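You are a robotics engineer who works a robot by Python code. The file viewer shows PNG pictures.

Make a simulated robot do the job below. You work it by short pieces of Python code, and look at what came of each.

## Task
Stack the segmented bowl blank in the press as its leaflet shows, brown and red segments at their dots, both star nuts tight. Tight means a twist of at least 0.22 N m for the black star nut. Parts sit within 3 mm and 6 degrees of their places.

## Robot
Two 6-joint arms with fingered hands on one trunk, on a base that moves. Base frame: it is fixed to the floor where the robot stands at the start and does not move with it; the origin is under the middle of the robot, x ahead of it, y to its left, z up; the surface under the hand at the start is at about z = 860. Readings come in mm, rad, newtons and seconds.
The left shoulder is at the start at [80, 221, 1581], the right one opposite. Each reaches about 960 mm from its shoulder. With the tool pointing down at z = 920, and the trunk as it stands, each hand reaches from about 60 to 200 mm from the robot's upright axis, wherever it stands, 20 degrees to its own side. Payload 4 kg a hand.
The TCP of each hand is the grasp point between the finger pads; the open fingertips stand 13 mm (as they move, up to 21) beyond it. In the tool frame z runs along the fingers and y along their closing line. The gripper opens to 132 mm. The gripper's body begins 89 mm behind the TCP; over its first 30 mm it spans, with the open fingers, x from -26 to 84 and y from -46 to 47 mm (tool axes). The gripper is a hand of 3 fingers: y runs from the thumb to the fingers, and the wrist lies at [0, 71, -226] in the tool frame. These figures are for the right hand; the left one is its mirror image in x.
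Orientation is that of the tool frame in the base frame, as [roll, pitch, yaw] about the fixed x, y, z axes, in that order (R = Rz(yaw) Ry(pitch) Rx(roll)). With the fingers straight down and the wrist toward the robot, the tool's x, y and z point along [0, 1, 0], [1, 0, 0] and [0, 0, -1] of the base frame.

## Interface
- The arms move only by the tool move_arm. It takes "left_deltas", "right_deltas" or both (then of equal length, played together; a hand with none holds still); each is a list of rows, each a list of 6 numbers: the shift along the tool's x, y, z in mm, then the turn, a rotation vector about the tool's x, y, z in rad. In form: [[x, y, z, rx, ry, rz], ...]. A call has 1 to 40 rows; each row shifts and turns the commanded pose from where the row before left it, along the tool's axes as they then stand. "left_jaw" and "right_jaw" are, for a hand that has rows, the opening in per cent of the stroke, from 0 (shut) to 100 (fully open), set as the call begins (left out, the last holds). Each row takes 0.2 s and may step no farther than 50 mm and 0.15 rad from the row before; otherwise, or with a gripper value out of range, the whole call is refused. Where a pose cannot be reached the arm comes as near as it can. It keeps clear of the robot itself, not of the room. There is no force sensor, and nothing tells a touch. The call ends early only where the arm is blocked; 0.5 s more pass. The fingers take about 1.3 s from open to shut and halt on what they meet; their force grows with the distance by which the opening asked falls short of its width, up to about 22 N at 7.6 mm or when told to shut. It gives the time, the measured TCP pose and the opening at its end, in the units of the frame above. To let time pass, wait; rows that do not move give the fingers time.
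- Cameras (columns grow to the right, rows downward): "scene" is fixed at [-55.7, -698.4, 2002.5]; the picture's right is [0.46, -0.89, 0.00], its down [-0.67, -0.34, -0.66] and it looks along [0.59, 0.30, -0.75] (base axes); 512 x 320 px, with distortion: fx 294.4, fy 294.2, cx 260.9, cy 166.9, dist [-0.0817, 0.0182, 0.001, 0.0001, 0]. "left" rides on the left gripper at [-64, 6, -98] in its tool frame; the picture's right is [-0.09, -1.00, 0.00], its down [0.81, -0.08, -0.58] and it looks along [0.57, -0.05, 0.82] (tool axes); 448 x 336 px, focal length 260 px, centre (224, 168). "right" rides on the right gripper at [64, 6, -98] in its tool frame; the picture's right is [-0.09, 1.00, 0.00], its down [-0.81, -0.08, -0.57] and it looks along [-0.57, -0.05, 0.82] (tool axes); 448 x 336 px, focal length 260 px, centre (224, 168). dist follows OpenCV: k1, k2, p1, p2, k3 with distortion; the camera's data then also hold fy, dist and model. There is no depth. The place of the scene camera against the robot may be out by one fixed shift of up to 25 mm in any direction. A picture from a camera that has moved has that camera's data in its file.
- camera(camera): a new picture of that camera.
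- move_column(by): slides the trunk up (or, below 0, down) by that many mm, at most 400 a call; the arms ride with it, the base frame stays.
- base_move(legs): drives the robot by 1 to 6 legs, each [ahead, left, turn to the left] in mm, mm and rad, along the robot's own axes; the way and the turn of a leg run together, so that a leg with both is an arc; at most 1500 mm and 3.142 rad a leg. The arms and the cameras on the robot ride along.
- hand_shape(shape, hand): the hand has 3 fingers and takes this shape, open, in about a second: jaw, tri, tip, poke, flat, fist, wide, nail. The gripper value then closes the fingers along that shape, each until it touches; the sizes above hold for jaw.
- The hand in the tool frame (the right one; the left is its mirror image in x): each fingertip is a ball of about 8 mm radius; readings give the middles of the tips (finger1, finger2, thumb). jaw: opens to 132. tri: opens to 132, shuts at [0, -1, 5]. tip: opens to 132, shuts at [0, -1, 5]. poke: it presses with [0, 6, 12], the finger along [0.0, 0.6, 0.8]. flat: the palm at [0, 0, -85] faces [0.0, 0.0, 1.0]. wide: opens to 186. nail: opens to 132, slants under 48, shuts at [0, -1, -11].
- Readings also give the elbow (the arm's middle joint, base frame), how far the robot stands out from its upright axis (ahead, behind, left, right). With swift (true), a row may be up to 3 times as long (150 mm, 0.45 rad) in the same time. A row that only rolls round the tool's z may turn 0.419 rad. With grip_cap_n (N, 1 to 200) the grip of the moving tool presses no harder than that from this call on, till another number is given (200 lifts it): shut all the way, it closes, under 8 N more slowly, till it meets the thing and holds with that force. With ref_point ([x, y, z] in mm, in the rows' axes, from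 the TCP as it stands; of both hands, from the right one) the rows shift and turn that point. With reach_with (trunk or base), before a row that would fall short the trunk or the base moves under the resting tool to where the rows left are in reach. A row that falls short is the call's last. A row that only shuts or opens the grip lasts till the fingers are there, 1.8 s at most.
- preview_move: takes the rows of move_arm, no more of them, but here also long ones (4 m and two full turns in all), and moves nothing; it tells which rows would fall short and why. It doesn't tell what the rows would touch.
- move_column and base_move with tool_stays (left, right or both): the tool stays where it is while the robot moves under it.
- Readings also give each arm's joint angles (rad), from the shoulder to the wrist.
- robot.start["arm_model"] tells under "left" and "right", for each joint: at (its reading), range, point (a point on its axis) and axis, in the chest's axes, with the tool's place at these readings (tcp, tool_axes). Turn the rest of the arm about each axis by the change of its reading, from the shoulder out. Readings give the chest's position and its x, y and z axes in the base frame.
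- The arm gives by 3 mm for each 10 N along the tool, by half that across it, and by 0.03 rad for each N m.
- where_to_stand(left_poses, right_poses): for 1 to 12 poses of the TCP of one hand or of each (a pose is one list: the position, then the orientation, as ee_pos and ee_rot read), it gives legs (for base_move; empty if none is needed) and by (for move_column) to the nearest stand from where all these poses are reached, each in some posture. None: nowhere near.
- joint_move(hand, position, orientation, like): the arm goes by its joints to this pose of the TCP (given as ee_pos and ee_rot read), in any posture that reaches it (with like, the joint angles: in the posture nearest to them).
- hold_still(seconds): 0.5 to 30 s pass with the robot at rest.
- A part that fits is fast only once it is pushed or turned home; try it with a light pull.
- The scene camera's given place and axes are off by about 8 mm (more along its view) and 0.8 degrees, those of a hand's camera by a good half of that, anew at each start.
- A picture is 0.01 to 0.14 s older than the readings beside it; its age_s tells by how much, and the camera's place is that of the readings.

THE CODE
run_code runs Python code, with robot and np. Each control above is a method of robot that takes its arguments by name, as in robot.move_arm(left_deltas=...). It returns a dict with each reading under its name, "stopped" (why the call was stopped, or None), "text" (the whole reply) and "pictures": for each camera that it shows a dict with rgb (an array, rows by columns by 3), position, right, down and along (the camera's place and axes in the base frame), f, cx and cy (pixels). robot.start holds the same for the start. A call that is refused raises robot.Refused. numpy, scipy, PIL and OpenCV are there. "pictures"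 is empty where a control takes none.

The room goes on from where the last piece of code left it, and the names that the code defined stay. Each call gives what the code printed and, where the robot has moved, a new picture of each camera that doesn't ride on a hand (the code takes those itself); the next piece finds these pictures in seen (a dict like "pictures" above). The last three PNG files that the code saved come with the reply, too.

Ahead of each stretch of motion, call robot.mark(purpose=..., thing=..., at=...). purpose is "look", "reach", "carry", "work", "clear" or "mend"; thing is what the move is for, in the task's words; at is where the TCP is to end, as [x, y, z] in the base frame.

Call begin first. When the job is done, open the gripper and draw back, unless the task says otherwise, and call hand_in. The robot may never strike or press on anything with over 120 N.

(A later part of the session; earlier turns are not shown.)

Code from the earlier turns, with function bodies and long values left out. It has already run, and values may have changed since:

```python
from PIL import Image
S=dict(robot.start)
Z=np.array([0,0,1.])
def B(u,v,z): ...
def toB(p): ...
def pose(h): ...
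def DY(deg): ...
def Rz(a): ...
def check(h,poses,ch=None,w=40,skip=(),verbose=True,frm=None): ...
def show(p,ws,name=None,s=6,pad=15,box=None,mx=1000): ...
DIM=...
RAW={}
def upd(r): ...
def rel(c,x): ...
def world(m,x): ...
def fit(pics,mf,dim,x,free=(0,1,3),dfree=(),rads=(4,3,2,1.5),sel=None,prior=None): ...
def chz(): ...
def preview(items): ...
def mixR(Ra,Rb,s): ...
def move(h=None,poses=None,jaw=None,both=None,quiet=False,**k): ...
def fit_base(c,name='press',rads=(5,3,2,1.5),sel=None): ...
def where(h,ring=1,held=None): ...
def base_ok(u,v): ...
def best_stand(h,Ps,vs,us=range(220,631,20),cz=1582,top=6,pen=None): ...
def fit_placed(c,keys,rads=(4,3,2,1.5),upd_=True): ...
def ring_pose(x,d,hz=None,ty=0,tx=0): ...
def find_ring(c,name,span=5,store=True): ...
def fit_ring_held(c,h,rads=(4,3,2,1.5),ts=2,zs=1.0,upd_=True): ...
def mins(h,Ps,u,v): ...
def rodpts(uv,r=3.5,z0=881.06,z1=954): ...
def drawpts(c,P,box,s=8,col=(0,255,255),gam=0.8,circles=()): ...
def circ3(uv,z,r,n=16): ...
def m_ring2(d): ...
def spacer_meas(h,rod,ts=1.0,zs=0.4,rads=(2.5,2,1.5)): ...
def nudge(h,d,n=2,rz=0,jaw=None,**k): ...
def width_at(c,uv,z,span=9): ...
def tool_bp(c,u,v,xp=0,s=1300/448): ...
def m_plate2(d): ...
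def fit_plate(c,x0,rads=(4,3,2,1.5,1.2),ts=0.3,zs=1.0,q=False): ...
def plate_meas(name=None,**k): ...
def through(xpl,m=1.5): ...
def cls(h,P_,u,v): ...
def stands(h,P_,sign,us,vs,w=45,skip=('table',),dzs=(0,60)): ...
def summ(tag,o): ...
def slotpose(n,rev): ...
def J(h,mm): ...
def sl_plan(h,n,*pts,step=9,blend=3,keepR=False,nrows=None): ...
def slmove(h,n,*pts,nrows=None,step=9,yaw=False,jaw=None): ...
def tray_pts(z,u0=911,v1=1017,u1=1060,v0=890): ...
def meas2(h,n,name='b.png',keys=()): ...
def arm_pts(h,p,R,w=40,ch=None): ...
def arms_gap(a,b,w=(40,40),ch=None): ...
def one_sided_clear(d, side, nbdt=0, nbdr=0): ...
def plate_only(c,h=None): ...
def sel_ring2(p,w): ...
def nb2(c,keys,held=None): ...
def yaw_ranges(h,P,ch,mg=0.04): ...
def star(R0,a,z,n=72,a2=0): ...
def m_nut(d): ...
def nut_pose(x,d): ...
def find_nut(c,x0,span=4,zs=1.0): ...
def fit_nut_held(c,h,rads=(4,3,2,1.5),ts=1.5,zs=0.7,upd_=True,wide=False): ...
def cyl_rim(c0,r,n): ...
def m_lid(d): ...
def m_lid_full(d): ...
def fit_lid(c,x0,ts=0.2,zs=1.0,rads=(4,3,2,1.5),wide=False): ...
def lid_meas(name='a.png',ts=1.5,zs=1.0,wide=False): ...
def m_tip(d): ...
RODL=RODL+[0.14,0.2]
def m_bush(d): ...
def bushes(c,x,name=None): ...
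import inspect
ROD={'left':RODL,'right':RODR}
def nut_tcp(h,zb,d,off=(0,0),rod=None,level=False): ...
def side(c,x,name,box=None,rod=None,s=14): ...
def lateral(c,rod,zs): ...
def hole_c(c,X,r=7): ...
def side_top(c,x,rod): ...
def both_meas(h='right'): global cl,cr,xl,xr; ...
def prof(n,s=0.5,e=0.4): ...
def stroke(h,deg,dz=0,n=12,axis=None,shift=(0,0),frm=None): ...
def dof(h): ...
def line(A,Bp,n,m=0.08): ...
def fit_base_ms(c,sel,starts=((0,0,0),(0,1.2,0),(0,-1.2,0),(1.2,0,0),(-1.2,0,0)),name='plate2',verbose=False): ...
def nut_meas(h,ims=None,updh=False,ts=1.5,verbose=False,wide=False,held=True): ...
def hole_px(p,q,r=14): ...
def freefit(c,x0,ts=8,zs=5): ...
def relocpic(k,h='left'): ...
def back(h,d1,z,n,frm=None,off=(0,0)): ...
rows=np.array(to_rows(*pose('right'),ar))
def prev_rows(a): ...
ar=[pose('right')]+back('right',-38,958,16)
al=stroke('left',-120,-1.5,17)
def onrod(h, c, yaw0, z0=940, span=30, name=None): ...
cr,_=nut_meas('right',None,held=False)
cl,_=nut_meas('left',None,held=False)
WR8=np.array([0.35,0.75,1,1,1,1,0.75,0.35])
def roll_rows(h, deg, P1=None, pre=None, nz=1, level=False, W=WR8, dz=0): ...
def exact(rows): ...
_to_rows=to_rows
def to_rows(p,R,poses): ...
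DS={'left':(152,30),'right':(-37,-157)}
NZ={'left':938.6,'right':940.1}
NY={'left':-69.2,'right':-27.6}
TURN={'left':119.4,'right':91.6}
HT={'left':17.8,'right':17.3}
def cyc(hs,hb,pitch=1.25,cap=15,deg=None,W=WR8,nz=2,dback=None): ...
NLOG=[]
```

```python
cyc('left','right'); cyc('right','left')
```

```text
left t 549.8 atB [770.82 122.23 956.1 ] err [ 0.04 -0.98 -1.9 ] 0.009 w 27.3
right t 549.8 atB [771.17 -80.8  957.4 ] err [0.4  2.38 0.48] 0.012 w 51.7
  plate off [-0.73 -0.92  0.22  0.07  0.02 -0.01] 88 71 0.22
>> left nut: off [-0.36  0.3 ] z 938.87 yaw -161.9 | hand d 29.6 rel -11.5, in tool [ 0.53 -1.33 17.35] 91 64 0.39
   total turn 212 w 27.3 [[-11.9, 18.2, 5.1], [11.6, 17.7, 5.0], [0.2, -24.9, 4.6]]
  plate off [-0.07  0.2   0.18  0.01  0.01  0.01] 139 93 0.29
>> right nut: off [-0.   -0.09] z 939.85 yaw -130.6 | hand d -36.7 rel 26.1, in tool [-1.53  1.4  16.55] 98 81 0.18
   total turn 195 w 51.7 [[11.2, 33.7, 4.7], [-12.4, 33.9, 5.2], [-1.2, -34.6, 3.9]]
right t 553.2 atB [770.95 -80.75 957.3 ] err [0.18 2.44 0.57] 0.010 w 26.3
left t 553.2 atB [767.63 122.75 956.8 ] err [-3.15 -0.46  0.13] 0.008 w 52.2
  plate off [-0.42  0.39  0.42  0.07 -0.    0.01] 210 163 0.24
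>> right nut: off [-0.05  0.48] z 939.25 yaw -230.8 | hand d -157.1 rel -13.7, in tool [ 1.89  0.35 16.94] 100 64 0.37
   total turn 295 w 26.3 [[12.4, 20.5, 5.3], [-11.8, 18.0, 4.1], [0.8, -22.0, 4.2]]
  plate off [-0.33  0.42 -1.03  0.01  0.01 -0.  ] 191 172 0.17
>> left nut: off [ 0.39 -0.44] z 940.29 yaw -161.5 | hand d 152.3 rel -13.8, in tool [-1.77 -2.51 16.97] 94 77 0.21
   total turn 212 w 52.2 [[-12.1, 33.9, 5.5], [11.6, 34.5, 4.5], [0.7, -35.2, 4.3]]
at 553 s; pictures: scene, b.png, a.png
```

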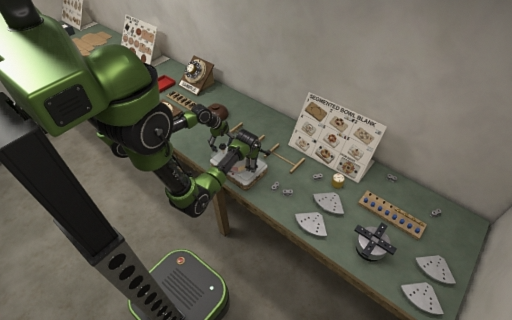

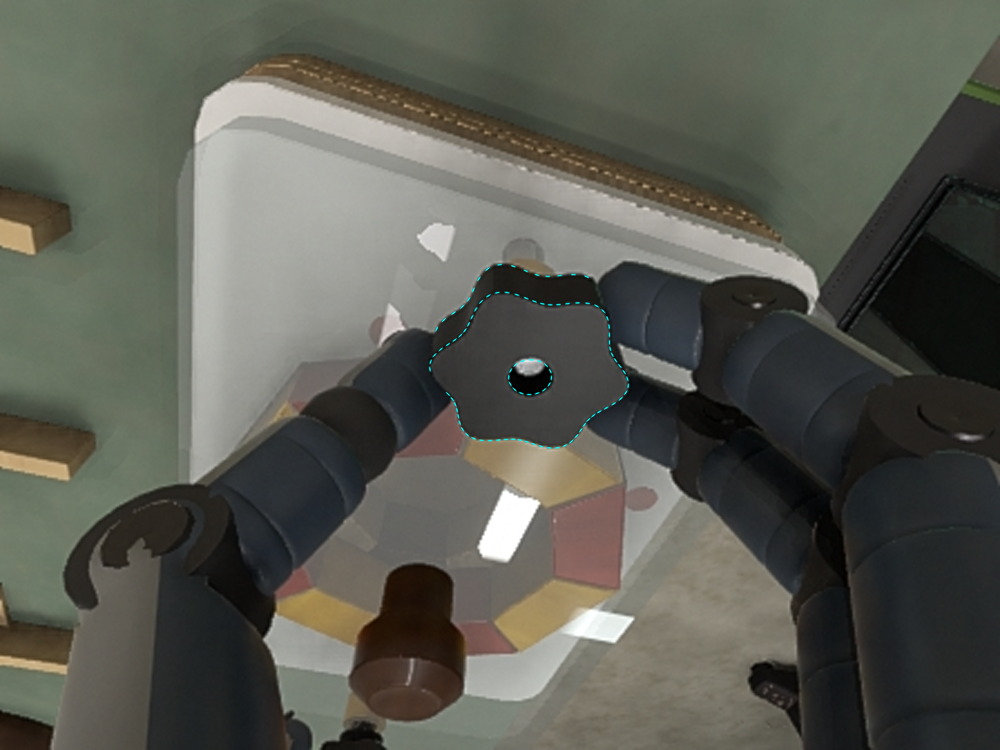

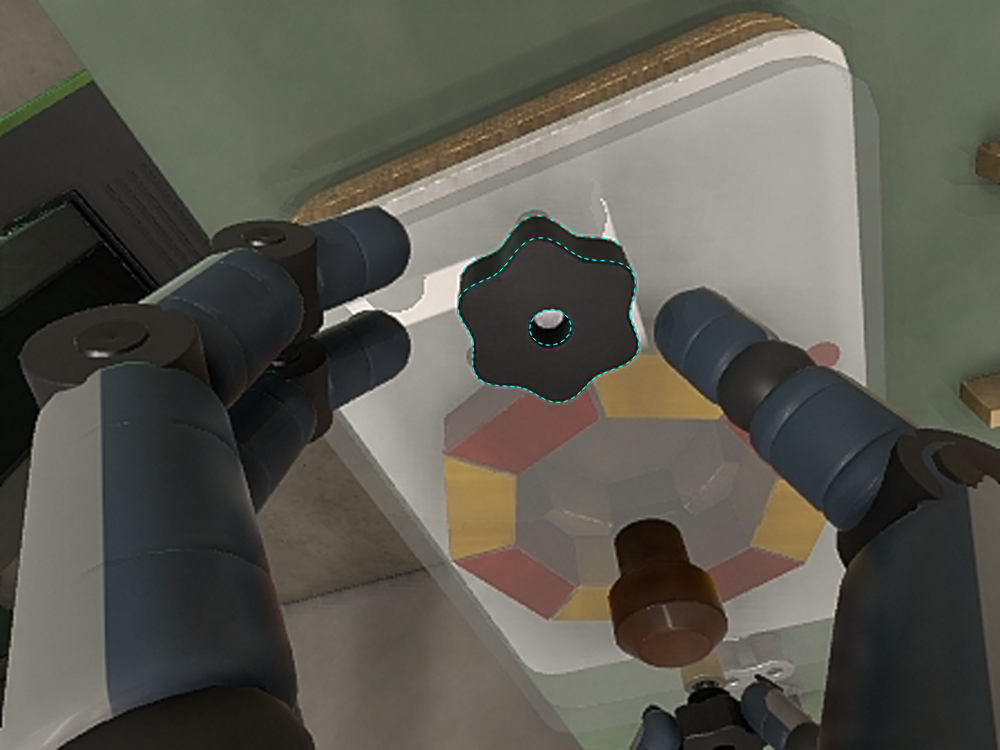

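```python
DS={'left':(152,16),'right':(-34,-158)}
WR8=np.array([0.35,0.8,1,1,1,1,0.8,0.35])
cyc('left','right',W=WR8,nz=3); cyc('right','left',W=WR8,nz=3)
```

```text
left t 556.7 atB [771.16 124.36 956.7 ] err [ 0.39  1.15 -0.91] 0.006 w 27.5
right t 556.7 atB [769.78 -87.46 957.1 ] err [-1.   -4.27  0.55] 0.012 w 51.3
  plate off [-1.07 -0.1   0.24  0.03  0.    0.01] 100 74 0.19
>> left nut: off [-0.17  0.29] z 938.87 yaw -325.2 | hand d 16.2 rel 18.6, in tool [-0.38 -1.65 17.8 ] 93 62 0.36
   total turn 375 w 27.5 [[-12.3, 18.2, 5.3], [11.7, 17.6, 4.6], [-0.5, -24.1, 3.3]]
  plate off [-0.73 -0.8  -0.32  0.04  0.01  0.01] 123 98 0.2
>> right nut: off [-0.01 -0.13] z 939.42 yaw -230.8 | hand d -33.7 rel -17.1, in tool [ 2.96 -1.55 18.05] 96 79 0.16
   total turn 295 w 51.3 [[11.8, 34.6, 5.8], [-11.5, 34.5, 6.3], [-0.2, -35.3, 3.7]]
right t 559.4 atB [770.52 -82.48 955.8 ] err [-0.26  0.7  -0.49] 0.010 w 27.2
left t 559.4 atB [769.06 122.76 958.  ] err [-1.72 -0.45  1.33] 0.007 w 52.0
  plate off [ 0.03 -0.74 -0.23  0.03 -0.02  0.  ] 213 174 0.23
>> right nut: off [-0.07  0.42] z 939.16 yaw -349.2 | hand d -158.3 rel -10.9, in tool [ 1.39 -0.28 17.17] 98 58 0.33
   total turn 413 w 27.2 [[11.9, 20.3, 4.7], [-12.3, 17.9, 5.8], [-0.1, -23.1, 3.6]]
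  plate off [ 0.12  0.36 -0.63  0.06 -0.01  0.  ] 212 191 0.17
>> left nut: off [ 0.22 -0.4 ] z 939.84 yaw -325.9 | hand d 151.9 rel 2.2, in tool [-0.81 -1.44 19.24] 95 80 0.17
   total turn 376 w 52.0 [[-12.3, 34.6, 5.6], [12.0, 35.3, 5.4], [0.2, -35.2, 3.8]]
at 559 s; pictures: scene, b.png, a.png
```

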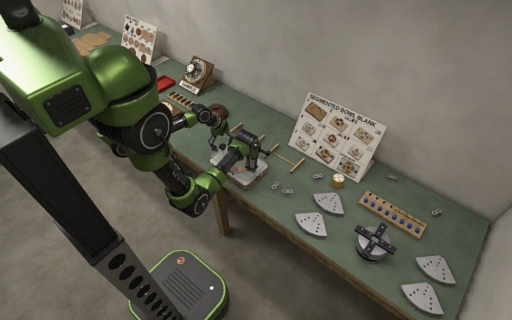

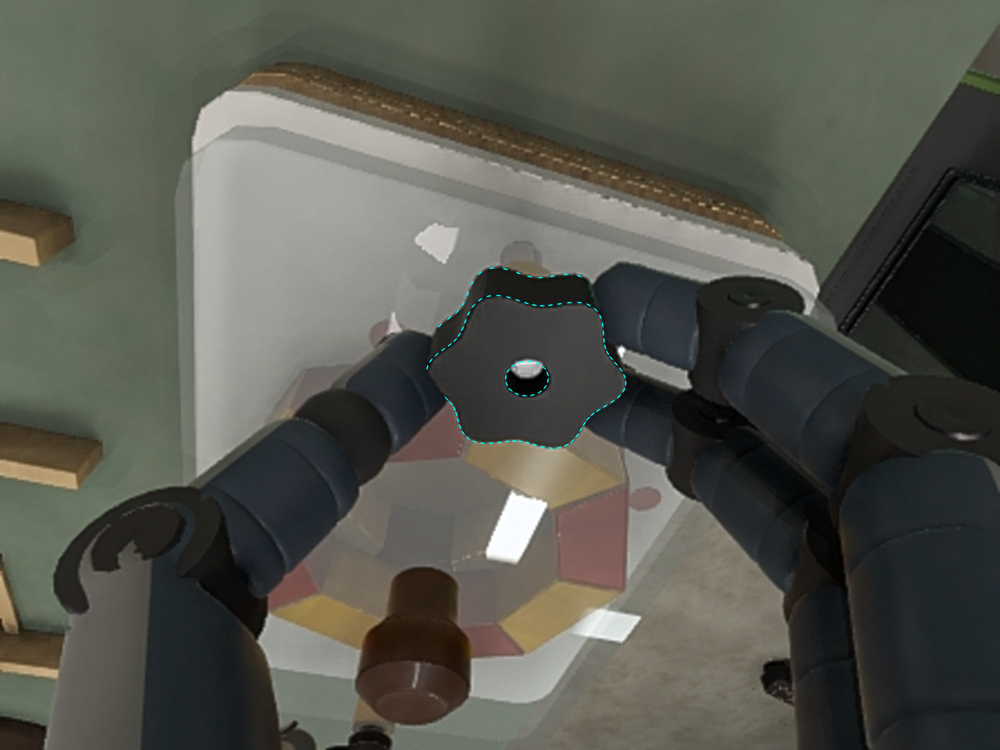

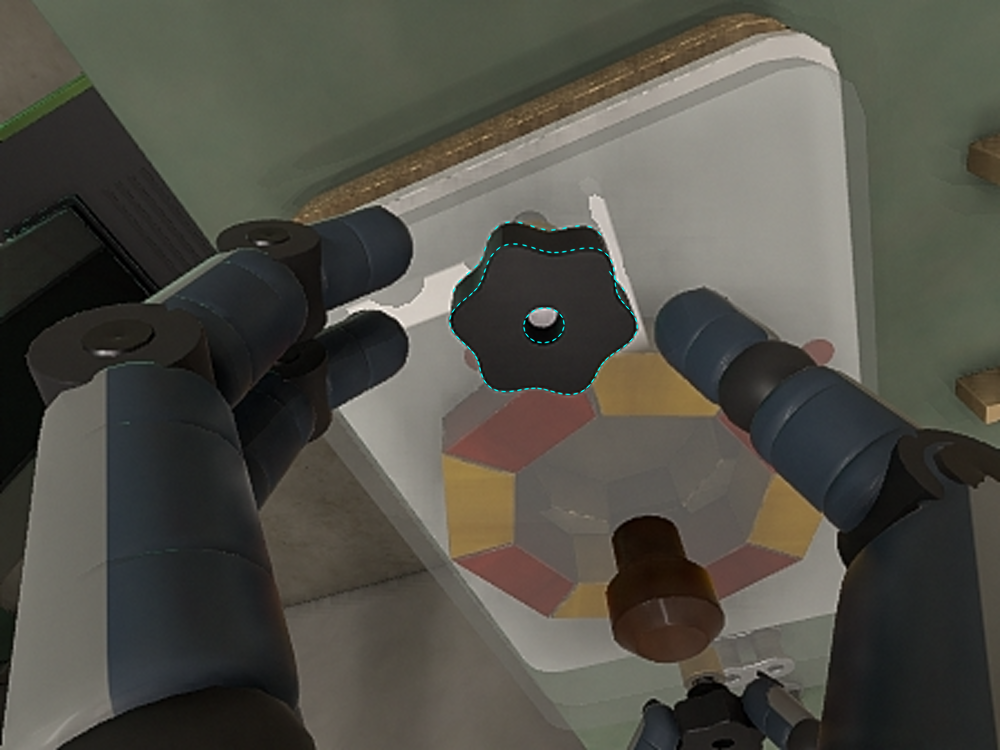

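```python
WR11=np.array([0.45,0.8,1,1,1,1,1,1,1,0.8,0.45])
cyc('left','right',W=WR11,nz=2,cap=200); cyc('right','left',W=WR11,nz=2,cap=200)
```

```text
left t 562.6 atB [771.03 124.94 953.8 ] err [ 0.26  1.73 -3.36] 0.008 w 30.3
right t 562.6 atB [770.89 -87.42 955.8 ] err [ 0.12 -4.23 -0.66] 0.006 w 52.8
  plate off [-0.99  0.79 -0.18  0.01  0.    0.  ] 96 69 0.2
>> left nut: off [-0.05  0.35] z 938.05 yaw -442.4 | hand d 16.1 rel 21.4, in tool [-0.59 -1.31 16.48] 100 66 0.41
   total turn 493 w 30.3 [[-11.8, 19.8, 5.2], [12.2, 18.3, 4.8], [-0.6, -22.9, 3.2]]
  plate off [-0.08 -0.76 -0.4   0.06  0.02  0.01] 131 100 0.18
>> right nut: off [-0.04 -0.15] z 938.90 yaw -349.6 | hand d -33.8 rel -15.7, in tool [ 1.58 -2.07 17.95] 90 77 0.2
   total turn 414 w 52.8 [[11.1, 33.5, 4.8], [-12.1, 35.4, 4.7], [-0.2, -34.9, 4.4]]
right t 565.7 atB [769.98 -84.24 955.5 ] err [-0.79 -1.05 -0.27] 0.002 w 28.3
left t 565.7 atB [772.21 120.08 957.3 ] err [ 1.44 -3.13  1.45] 0.009 w 51.3
  plate off [-0.01  0.31  0.01  0.03 -0.01 -0.01] 220 160 0.24
>> right nut: off [-0.06  0.47] z 938.56 yaw -497.5 | hand d -158.0 rel 20.5, in tool [-1.47 -1.15 16.42] 98 56 0.39
   total turn 561 w 28.3 [[11.5, 17.9, 4.8], [-12.4, 19.0, 6.0], [-0.5, -24.8, 3.4]]
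  plate off [ 1.33  0.1  -0.09  0.04  0.01 -0.05] 225 191 0.19
>> left nut: off [ 0.08 -0.33] z 939.72 yaw -443.7 | hand d 151.7 rel 4.7, in tool [-2.22  1.06 18.41] 97 81 0.19
   total turn 494 w 51.3 [[-12.2, 33.9, 5.0], [11.8, 33.3, 6.3], [0.0, -34.6, 4.7]]
at 566 s; pictures: scene, b.png, a.png
```

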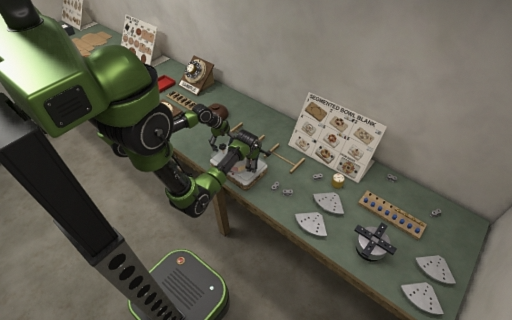

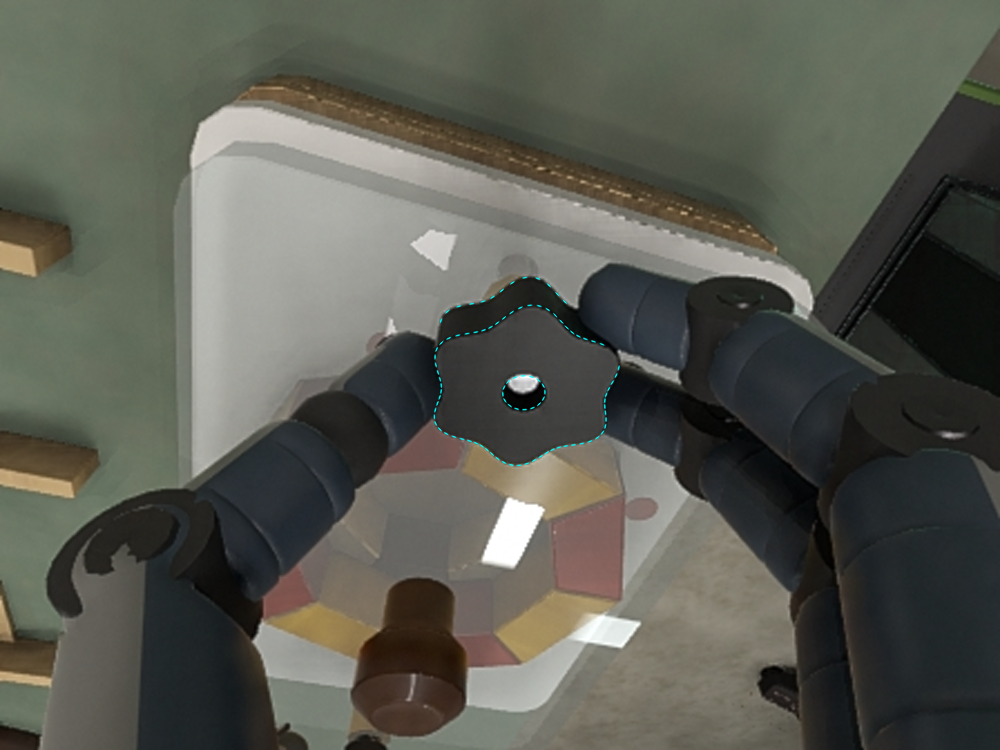

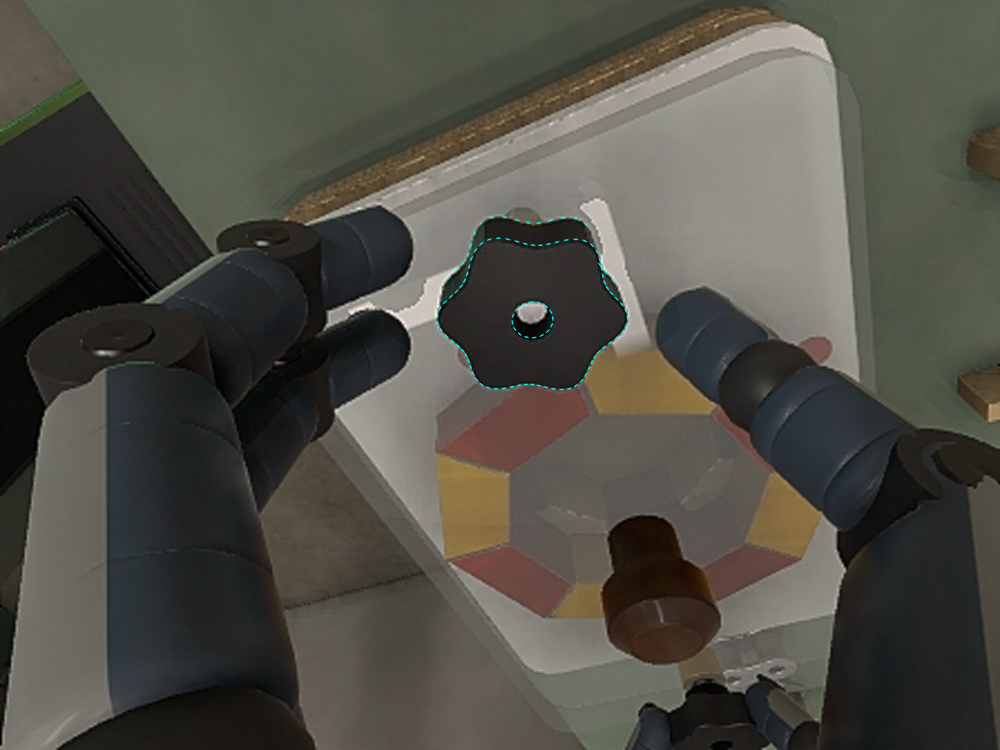

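```python
DS={'left':(150,30),'right':(-38,-158)}
WR9=np.array([0.45,0.85,1,1,1,1,1,0.85,0.45])
cyc('left','right',W=WR9,nz=2,cap=200); cyc('right','left',W=WR9,nz=2,cap=200)
cyc('left','right',W=WR9,nz=2,cap=200); cyc('right','left',W=WR9,nz=2,cap=200)
```

```text
left t 568.5 atB [769.6  124.01 955.5 ] err [-1.17  0.8  -1.6 ] 0.008 w 28.3
right t 568.5 atB [770.03 -83.51 957.1 ] err [-0.74 -0.33  1.24] 0.004 w 52.2
  plate off [-1.22 -0.34  0.37 -0.01  0.   -0.01] 87 70 0.15
>> left nut: off [-0.28  0.26] z 937.62 yaw -547.3 | hand d 30.3 rel 22.3, in tool [-0.92 -1.53 17.6 ] 97 65 0.34
   total turn 598 w 28.3 [[-12.6, 20.1, 5.6], [12.1, 17.7, 3.9], [0.6, -22.5, 2.2]]
  plate off [-0.55 -1.18  0.44  0.07  0.01  0.03] 140 109 0.19
>> right nut: off [ 0.02 -0.07] z 938.78 yaw -497.3 | hand d -38.0 rel 20.7, in tool [-1.65  0.62 18.42] 101 86 0.24
   total turn 561 w 52.2 [[11.3, 34.4, 4.9], [-11.6, 33.6, 5.0], [-0.6, -34.6, 3.5]]
right t 571.3 atB [769.36 -83.25 954.1 ] err [-1.42 -0.07 -1.57] 0.007 w 28.5
left t 571.3 atB [770.22 121.69 958.4 ] err [-0.55 -1.52  2.98] 0.009 w 51.9
  plate off [-0.12 -0.22 -0.37  0.03 -0.03  0.02] 192 153 0.24
>> right nut: off [0.03 0.32] z 938.46 yaw -645.2 | hand d -158.0 rel -7.2, in tool [ 1.   -0.76 15.64] 88 61 0.27
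   total turn 709 w 28.5 [[12.1, 19.2, 5.0], [-12.2, 17.2, 4.1], [0.7, -24.6, 2.9]]
  plate off [-0.06  0.49 -0.32  0.06 -0.   -0.02] 224 201 0.18
>> left nut: off [ 0.39 -0.43] z 939.06 yaw -547.3 | hand d 149.5 rel 23.2, in tool [-1.53 -0.65 19.73] 102 87 0.2
   total turn 598 w 51.9 [[-11.7, 34.5, 6.2], [12.5, 34.1, 5.2], [-0.1, -35.5, 3.5]]
left t 574.7 atB [770.55 121.56 952.7 ] err [-0.22 -1.65 -3.75] 0.005 w 27.9
right t 574.7 atB [771.1  -85.12 956.2 ] err [ 0.33 -1.93  0.44] 0.004 w 53.3
  plate off [-0.59  0.03 -0.52  0.06  0.01 -0.01] 89 70 0.18
>> left nut: off [-0.37  0.4 ] z 937.35 yaw -642.9 | hand d 30.0 rel -12.8, in tool [ 1.83  0.68 16.2 ] 94 70 0.34
   total turn 693 w 27.9 [[-11.9, 19.3, 4.9], [11.9, 20.6, 4.6], [-0.4, -21.9, 2.9]]
  plate off [0.2  0.17 0.42 0.04 0.01 0.01] 132 97 0.23
>> right nut: off [-0.15 -0.15] z 938.40 yaw -646.0 | hand d -38.0 rel -8.0, in tool [ 0.86 -1.87 18.23] 99 88 0.18
   total turn 710 w 53.3 [[11.6, 33.3, 4.8], [-12.2, 33.8, 5.4], [0.3, -35.7, 4.4]]
right t 578.4 atB [771.48 -84.52 955.5 ] err [ 0.71 -1.34  0.22] 0.005 w 27.9
left t 578.4 atB [770.13 123.92 955.1 ] err [-0.64  0.71 -0.05] 0.008 w 52.2
  plate off [-0.33 -0.03  0.09  0.04 -0.    0.  ] 198 145 0.24
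>> right nut: off [-0.12  0.35] z 938.02 yaw -738.1 | hand d -158.0 rel 19.9, in tool [-1.86  0.91 17.61] 80 55 0.25
   total turn 802 w 27.9 [[12.0, 18.5, 5.0], [-11.3, 20.8, 5.3], [-0.6, -20.9, 2.9]]
  plate off [0.03 2.32 0.09 0.03 0.01 0.  ] 186 162 0.14
>> left nut: off [ 0.04 -0.31] z 940.09 yaw -643.3 | hand d 150.3 rel -13.6, in tool [-0.5  -0.41 14.69] 63 35 0.36
   total turn 693 w 52.2 [[-12.2, 33.6, 5.5], [12.0, 33.4, 6.0], [0.6, -35.1, 4.1]]
at 578 s; pictures: scene, b.png, a.png
```

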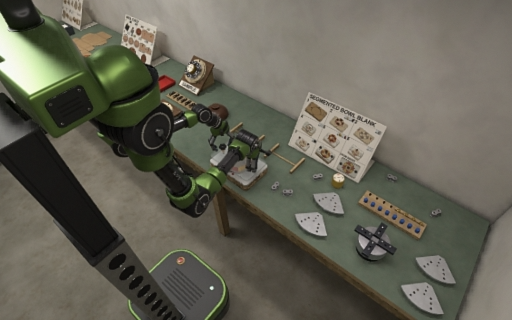

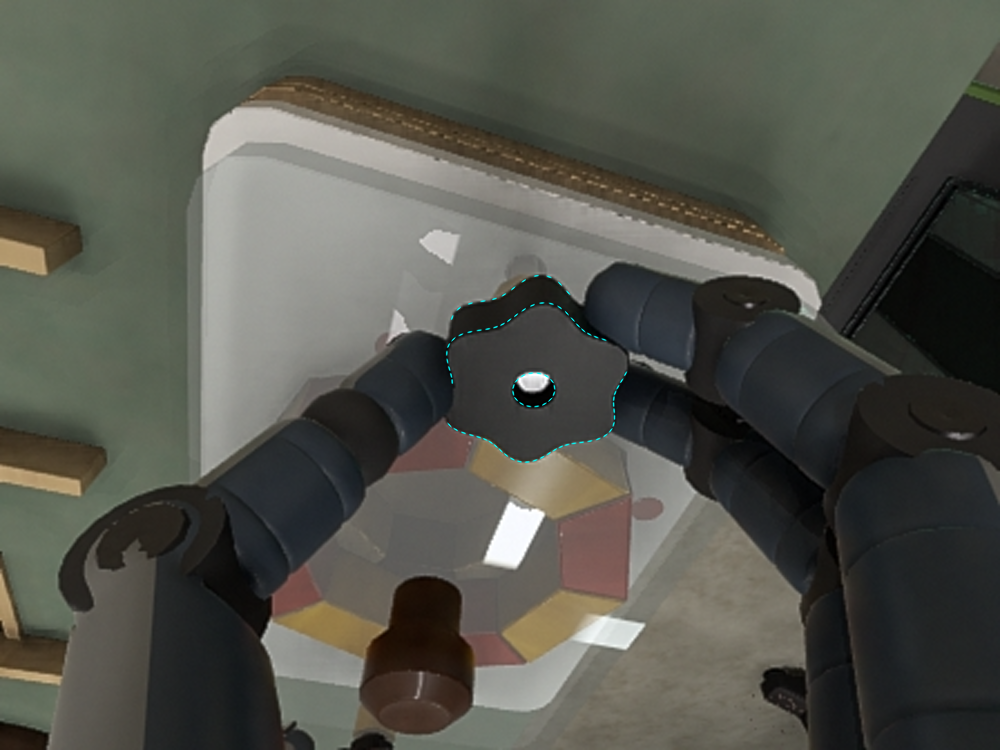

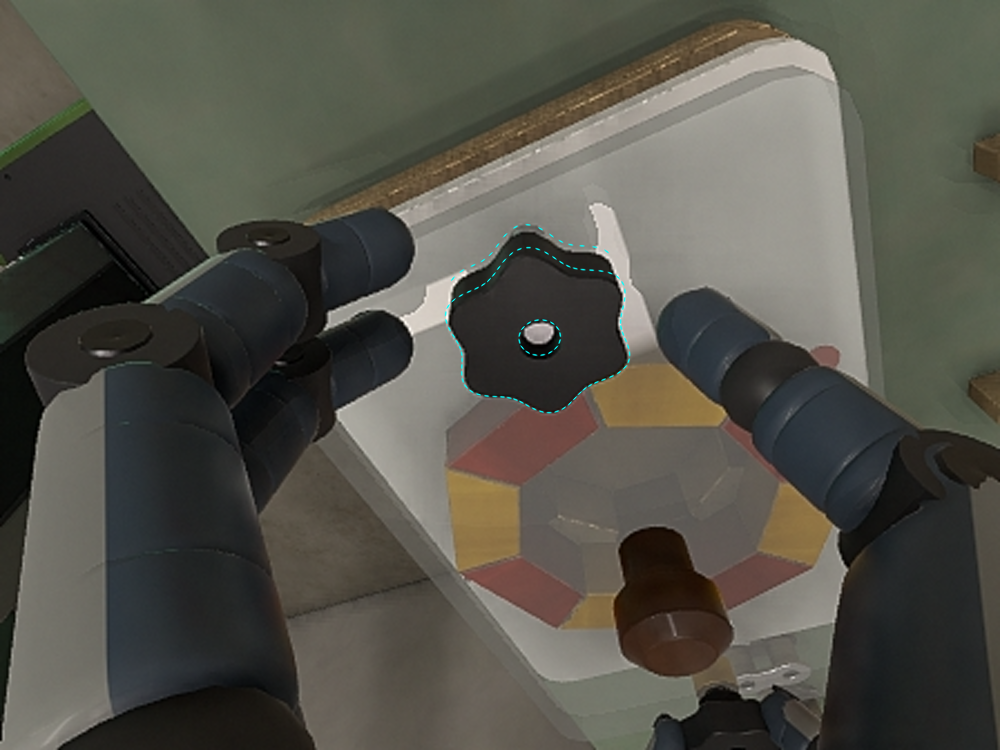

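```python
cl,_=nut_meas('left','a.png',held=False,verbose=True)
for r in NLOG: print(r[0],'t %.0f d %.0f turn %.0f z %.2f'%r[1:5])
print(RAW['left'][0], S['left_joint angles'])
```

```text
(0, 0, 0) [-0.94  0.09 -1.33  0.01 -0.   -0.03] 167 148 0.16
(0, 1.2, 0) [0.03 2.32 0.09 0.03 0.01 0.  ] 184 160 0.14
(0, -1.2, 0) [-0.94  0.09 -1.33  0.01 -0.   -0.03] 167 147 0.15
(1.2, 0, 0) [-0.94  0.09 -1.33  0.01 -0.   -0.03] 167 148 0.16
(-1.2, 0, 0) [-0.94  0.09 -1.33  0.01 -0.   -0.03] 167 148 0.16
  plate off [0.03 2.32 0.09 0.03 0.01 0.  ] 184 160 0.14
right t 547 d -157 turn 194 z 939.62
left t 547 d 152 turn 119 z 940.62
left t 550 d 30 turn 212 z 938.87
right t 550 d -37 turn 195 z 939.85
right t 553 d -157 turn 295 z 939.25
left t 553 d 152 turn 212 z 940.29
left t 557 d 16 turn 375 z 938.87
right t 557 d -34 turn 295 z 939.42
right t 559 d -158 turn 413 z 939.16
left t 559 d 152 turn 376 z 939.84
left t 563 d 16 turn 493 z 938.05
right t 563 d -34 turn 414 z 938.90
right t 566 d -158 turn 561 z 938.56
left t 566 d 152 turn 494 z 939.72
left t 568 d 30 turn 598 z 937.62
right t 568 d -38 turn 561 z 938.78
right t 571 d -158 turn 709 z 938.46
left t 571 d 149 turn 598 z 939.06
left t 575 d 30 turn 693 z 937.35
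right t 575 d -38 turn 710 z 938.40
right t 578 d -158 turn 802 z 938.02
left t 578 d 150 turn 693 z 940.09
[778.7 -45.7 955.1] [-0.253, 0.161, 0.0, 1.421, 0.237, -0.913, 2.761]
at 578 s; pictures: a.png
```

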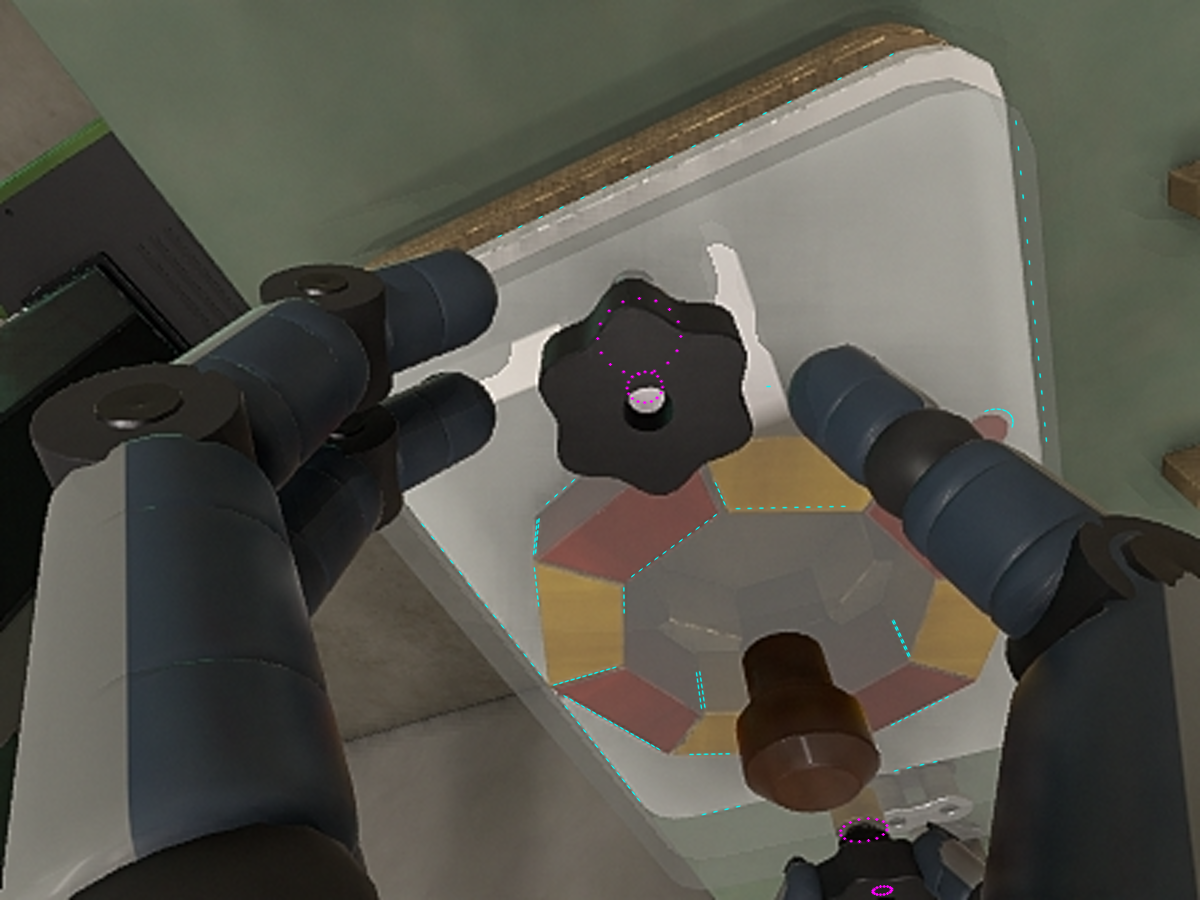

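```python
src=inspect.getsource(fit_base_ms).replace("out.append((i['inl'],-i['med'],x,i))","out.append((i['inl']-14*np.linalg.norm((x-x0)[:2]),-i['med'],x,i))"); exec(src)
cl,_=nut_meas('left',None,held=False); x=onrod('left',cl,NY['left'],938.6,10); NZ['left']=x[2]; NY['left']=x[3]
TURN={'left':632,'right':681}
def meas(h,dg,name=None):
    c,_=nut_meas(h,None,held=False); x=onrod(h,c,NY[h]+dg,NZ[h],30 if dg else 10,name)
    TURN[h]+=NY[h]-x[3]; print('   turned %.0f total %.0f'%(NY[h]-x[3],TURN[h]),'w',S[h+'_gripper_width'],S[h+'_fingertips']); NY[h]=x[3]; NZ[h]=x[2]; NLOG.append((h,S['t'],dof(h),TURN[h],x[2],dg)); return c,x
def swap(hs,hb,cap=200):
    upd(robot.move_arm(**{hs+'_deltas':[[0.]*6],hb+'_deltas':[[0.]*6],hs+'_jaw':0.,hb+'_jaw':J(hb,52),'grip_cap_n':cap})); print('swap t',S['t'],S[hs+'_gripper_width'],S[hb+'_gripper_width'])
def turn2(hs,hb,W=WR9,deg=None,dback=None):
    deg=(DS[hs][1]-dof(hs)) if deg is None else deg
    a=roll_rows(hs,deg,P1=B(*ROD[hs],NZ[hs]+HT[hs]+deg/360*1.25),nz=0,W=W)
    b=roll_rows(hb,(DS[hb][0] if dback is None else dback)-dof(hb),P1=B(*ROD[hb],NZ[hb]+HT[hb]),nz=0,level=True,W=W)
    it={hs:a,hb:b}; assert arms_gap(it['left'],it['right'],(50,50)).min()>25 and preview(it)
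    move(both={hs:(a,None),hb:(b,None)}); return deg
robot.mark(purpose='work',thing='black star nuts',at=[float(v) for v in B(*RODL,956)])
swap('left','right'); meas('left',0)
dg=turn2('left','right'); meas('left',dg+12,'a.png'); meas('right',0,'b.png');
```

```text
plate off [-0.94  0.09 -1.33  0.01 -0.   -0.03] 167 134.8338486524218 0.16
>> left nut: off [ 0.32 -0.36] z 938.73 yaw -643.0 | hand d 150.3 rel -13.3, in tool [ 1.82 -0.94 17.48] 91 78 0.19
swap t 581.2 26.4 51.6
  plate off [ 0.2  -0.53 -0.38  0.03  0.   -0.02] 203 168.03159745800076 0.18
>> left nut: off [ 0.21 -0.41] z 938.73 yaw -643.1 | hand d 150.4 rel -13.5, in tool [ 3.62 -1.71 17.1 ] 80 55 0.24
   turned 0 total 632 w 26.4 [[-12.7, 15.3, 4.7], [12.3, 19.9, 4.6], [-0.3, -24.6, 3.3]]
left t 583.6 atB [772.97 118.51 955.  ] err [ 2.2  -4.7  -1.12] 0.010 w 26.3
right t 583.6 atB [771.2  -86.02 954.8 ] err [ 0.43 -2.83 -0.52] 0.007 w 51.6
  plate off [-0.91 -0.67 -0.35  0.04  0.01  0.  ] 90 61.181857213301825 0.15
>> left nut: off [-0.28  0.33] z 936.89 yaw -762.8 | hand d 30.2 rel -13.0, in tool [ 4.7  -2.05 18.47] 87 65 0.27
   turned 120 total 752 w 26.3 [[-12.4, 14.1, 4.3], [12.3, 19.9, 4.6], [-0.3, -24.6, 3.3]]
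  plate off [-0.89 -1.27 -0.48  0.06  0.01  0.02] 121 71.32389981957081 0.25
>> right nut: off [ 0.12 -0.13] z 937.89 yaw -741.5 | hand d -38.3 rel 16.7, in tool [ 0.14 -1.51 16.97] 97 78 0.23
   turned 3 total 684 w 51.6 [[12.5, 35.4, 4.7], [-11.8, 33.4, 5.0], [-0.2, -35.0, 4.4]]
at 584 s; pictures: scene, a.png, b.png
```

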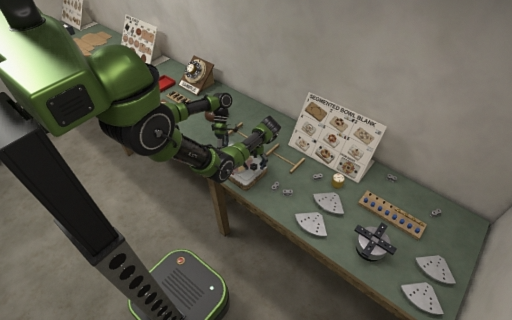

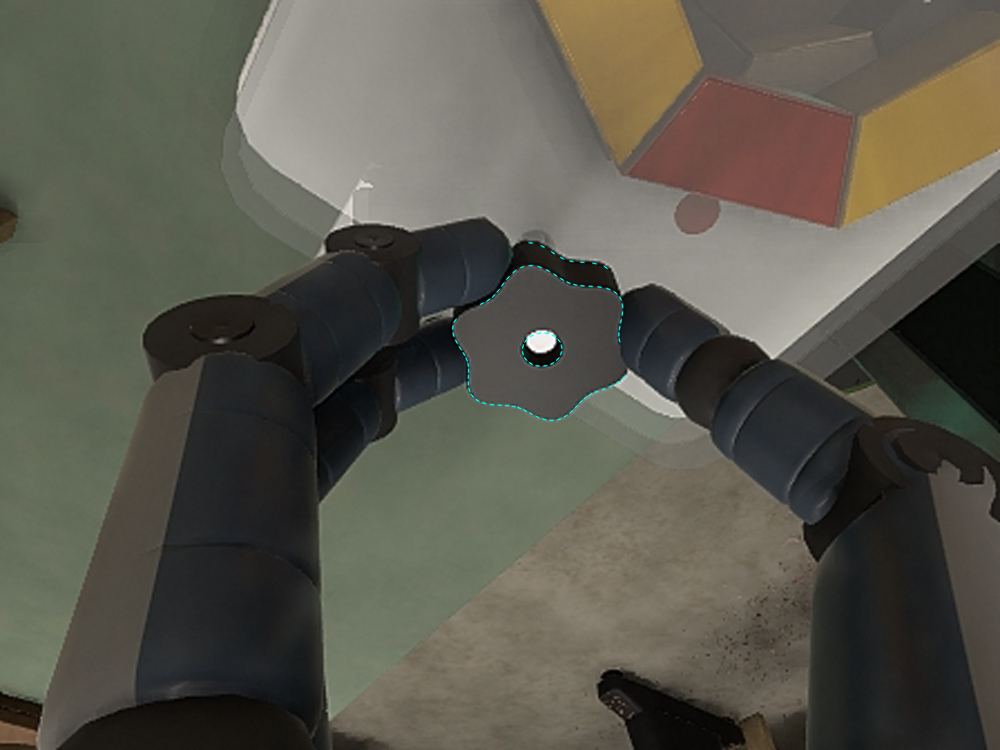

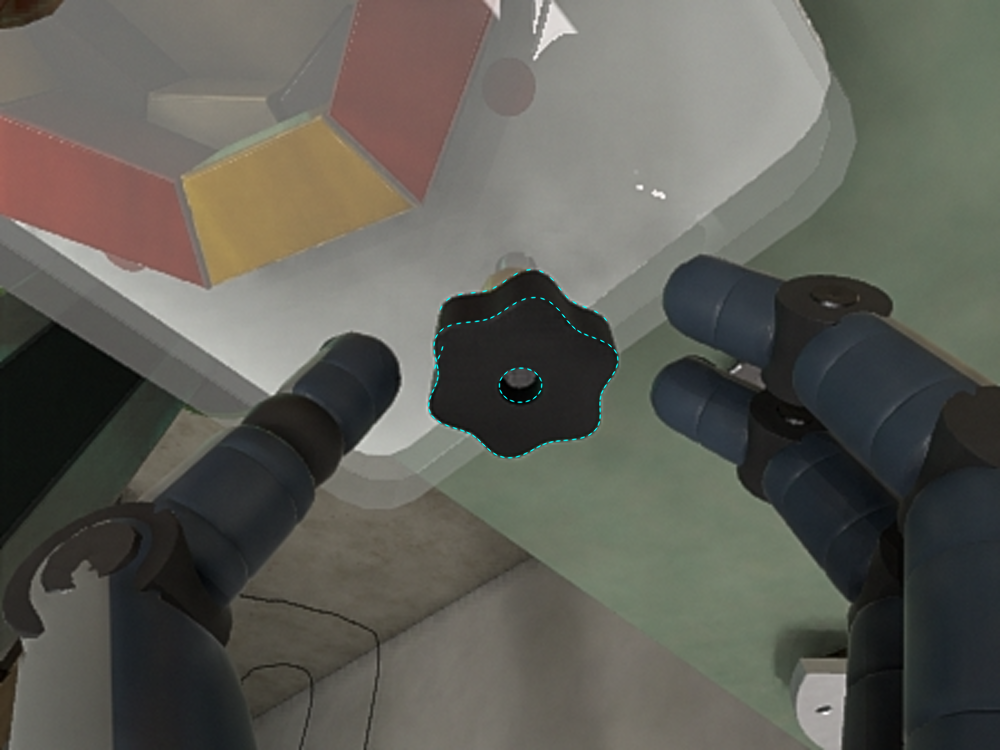

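```python
def turn2(hs,hb,W=WR9,deg=None,dback=None):
    deg=(DS[hs][1]-dof(hs)) if deg is None else deg
    p,R=pose(hs); A=B(*ROD[hs],p[2]); P1=A+Rz(np.radians(deg))@(p-A)*0.8+deg/360*1.25*Z
    a=roll_rows(hs,deg,P1=P1,nz=0,W=W)
    b=roll_rows(hb,(DS[hb][0] if dback is None else dback)-dof(hb),P1=B(*ROD[hb],NZ[hb]+HT[hb]),nz=0,level=True,W=W)
    it={hs:a,hb:b}; assert arms_gap(it['left'],it['right'],(50,50)).min()>25 and preview(it)
    move(both={hs:(a,None),hb:(b,None)}); return deg
def half(hs,hb,**k):
    robot.mark(purpose='work',thing='black star nut (%s rod)'%hs,at=[float(v) for v in B(*ROD[hs],NZ[hs]+HT[hs])])
    swap(hs,hb); meas(hs,0); meas(hb,0) if False else nut_meas(hb,None,held=False)
    dg=turn2(hs,hb,**k); meas(hs,dg+8,'a.png' if hs=='left' else 'b.png'); meas(hb,0,'a.png' if hb=='left' else 'b.png')
DS={'left':(137,17),'right':(-34,-158)}; HT={'left':18.3,'right':17.3}
half('right','left'); half('left','right')
```

```text
swap t 586.1 28.3 51.6
  plate off [-0.1  -0.44 -0.23  0.04  0.    0.01] 134 102.65238863257477 0.25
>> right nut: off [-0.05 -0.19] z 937.91 yaw -741.4 | hand d -38.3 rel 16.9, in tool [-0.59 -0.49 17.09] 91 72 0.25
   turned -0 total 684 w 28.3 [[12.2, 19.4, 4.7], [-11.7, 19.5, 6.0], [0.1, -22.8, 3.1]]
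  plate off [-0.77 -0.4  -0.27  0.05  0.   -0.  ] 84 57.88369793727455 0.15
right t 588.7 atB [770.06 -85.04 954.5 ] err [-0.4  -1.29 -0.08] 0.005 w 27.9
left t 588.7 atB [769.2  121.67 956.4 ] err [-1.57 -1.54  1.21] 0.008 w 51.6
  plate off [-0.01 -0.67 -0.32 -0.03 -0.    0.05] 200 144.6059634850304 0.21
>> right nut: off [-0.03  0.45] z 937.62 yaw -861.3 | hand d -157.8 rel 16.5, in tool [-1.51 -0.53 17.39] 88 59 0.3
   turned 120 total 804 w 27.9 [[11.8, 18.4, 5.3], [-11.7, 19.5, 6.0], [0.1, -22.8, 3.1]]
  plate off [-0.7   1.06 -1.1   0.04  0.03 -0.03] 222 180.2063238870201 0.2
>> left nut: off [ 0.35 -0.46] z 938.31 yaw -763.2 | hand d 136.6 rel 0.2, in tool [-2.03 -0.77 18.38] 95 80 0.18
   turned 0 total 752 w 51.6 [[-12.0, 33.9, 6.0], [12.3, 33.9, 5.0], [-0.9, -35.5, 4.6]]
swap t 590.4 28.4 52.3
  plate off [-0.76  0.79 -1.43  0.03  0.02 -0.04] 193 151.64394788397587 0.2
>> left nut: off [ 0.36 -0.54] z 938.23 yaw -763.5 | hand d 136.5 rel -0.0, in tool [-2.1  -1.16 18.42] 90 58 0.29
   turned 0 total 753 w 28.4 [[-12.2, 19.5, 4.6], [12.0, 17.0, 4.9], [0.0, -26.3, 4.4]]
  plate off [-0.54 -0.47  0.22  0.02  0.01  0.01] 219 154.9966228780409 0.23
left t 592.9 atB [770.29 126.01 954.5 ] err [-0.3   1.01 -1.74] 0.011 w 28.6
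right t 592.9 atB [768.77 -83.38 956.  ] err [-2.   -0.2   1.08] 0.003 w 52.3
  plate off [-0.66 -0.44 -0.34 -0.   -0.01 -0.01] 88 61.87596423709868 0.17
>> left nut: off [-0.21  0.16] z 936.73 yaw -875.5 | hand d 17.6 rel 7.0, in tool [-2.49 -1.88 17.81] 96 59 0.34
   turned 112 total 864 w 28.6 [[-11.6, 18.5, 4.8], [12.1, 15.2, 4.0], [-0.1, -24.1, 2.5]]
  plate off [-1.15  0.13  0.9   0.03  0.01  0.02] 124 73.8639348374224 0.23
>> right nut: off [-0.11 -0.08] z 937.60 yaw -861.0 | hand d -33.9 rel 12.9, in tool [-0.14  0.47 17.5 ] 101 82 0.19
   turned -0 total 804 w 52.3 [[12.1, 34.1, 5.9], [-11.9, 33.9, 5.3], [-0.2, -34.8, 3.9]]
at 593 s; pictures: scene, a.png, b.png
```

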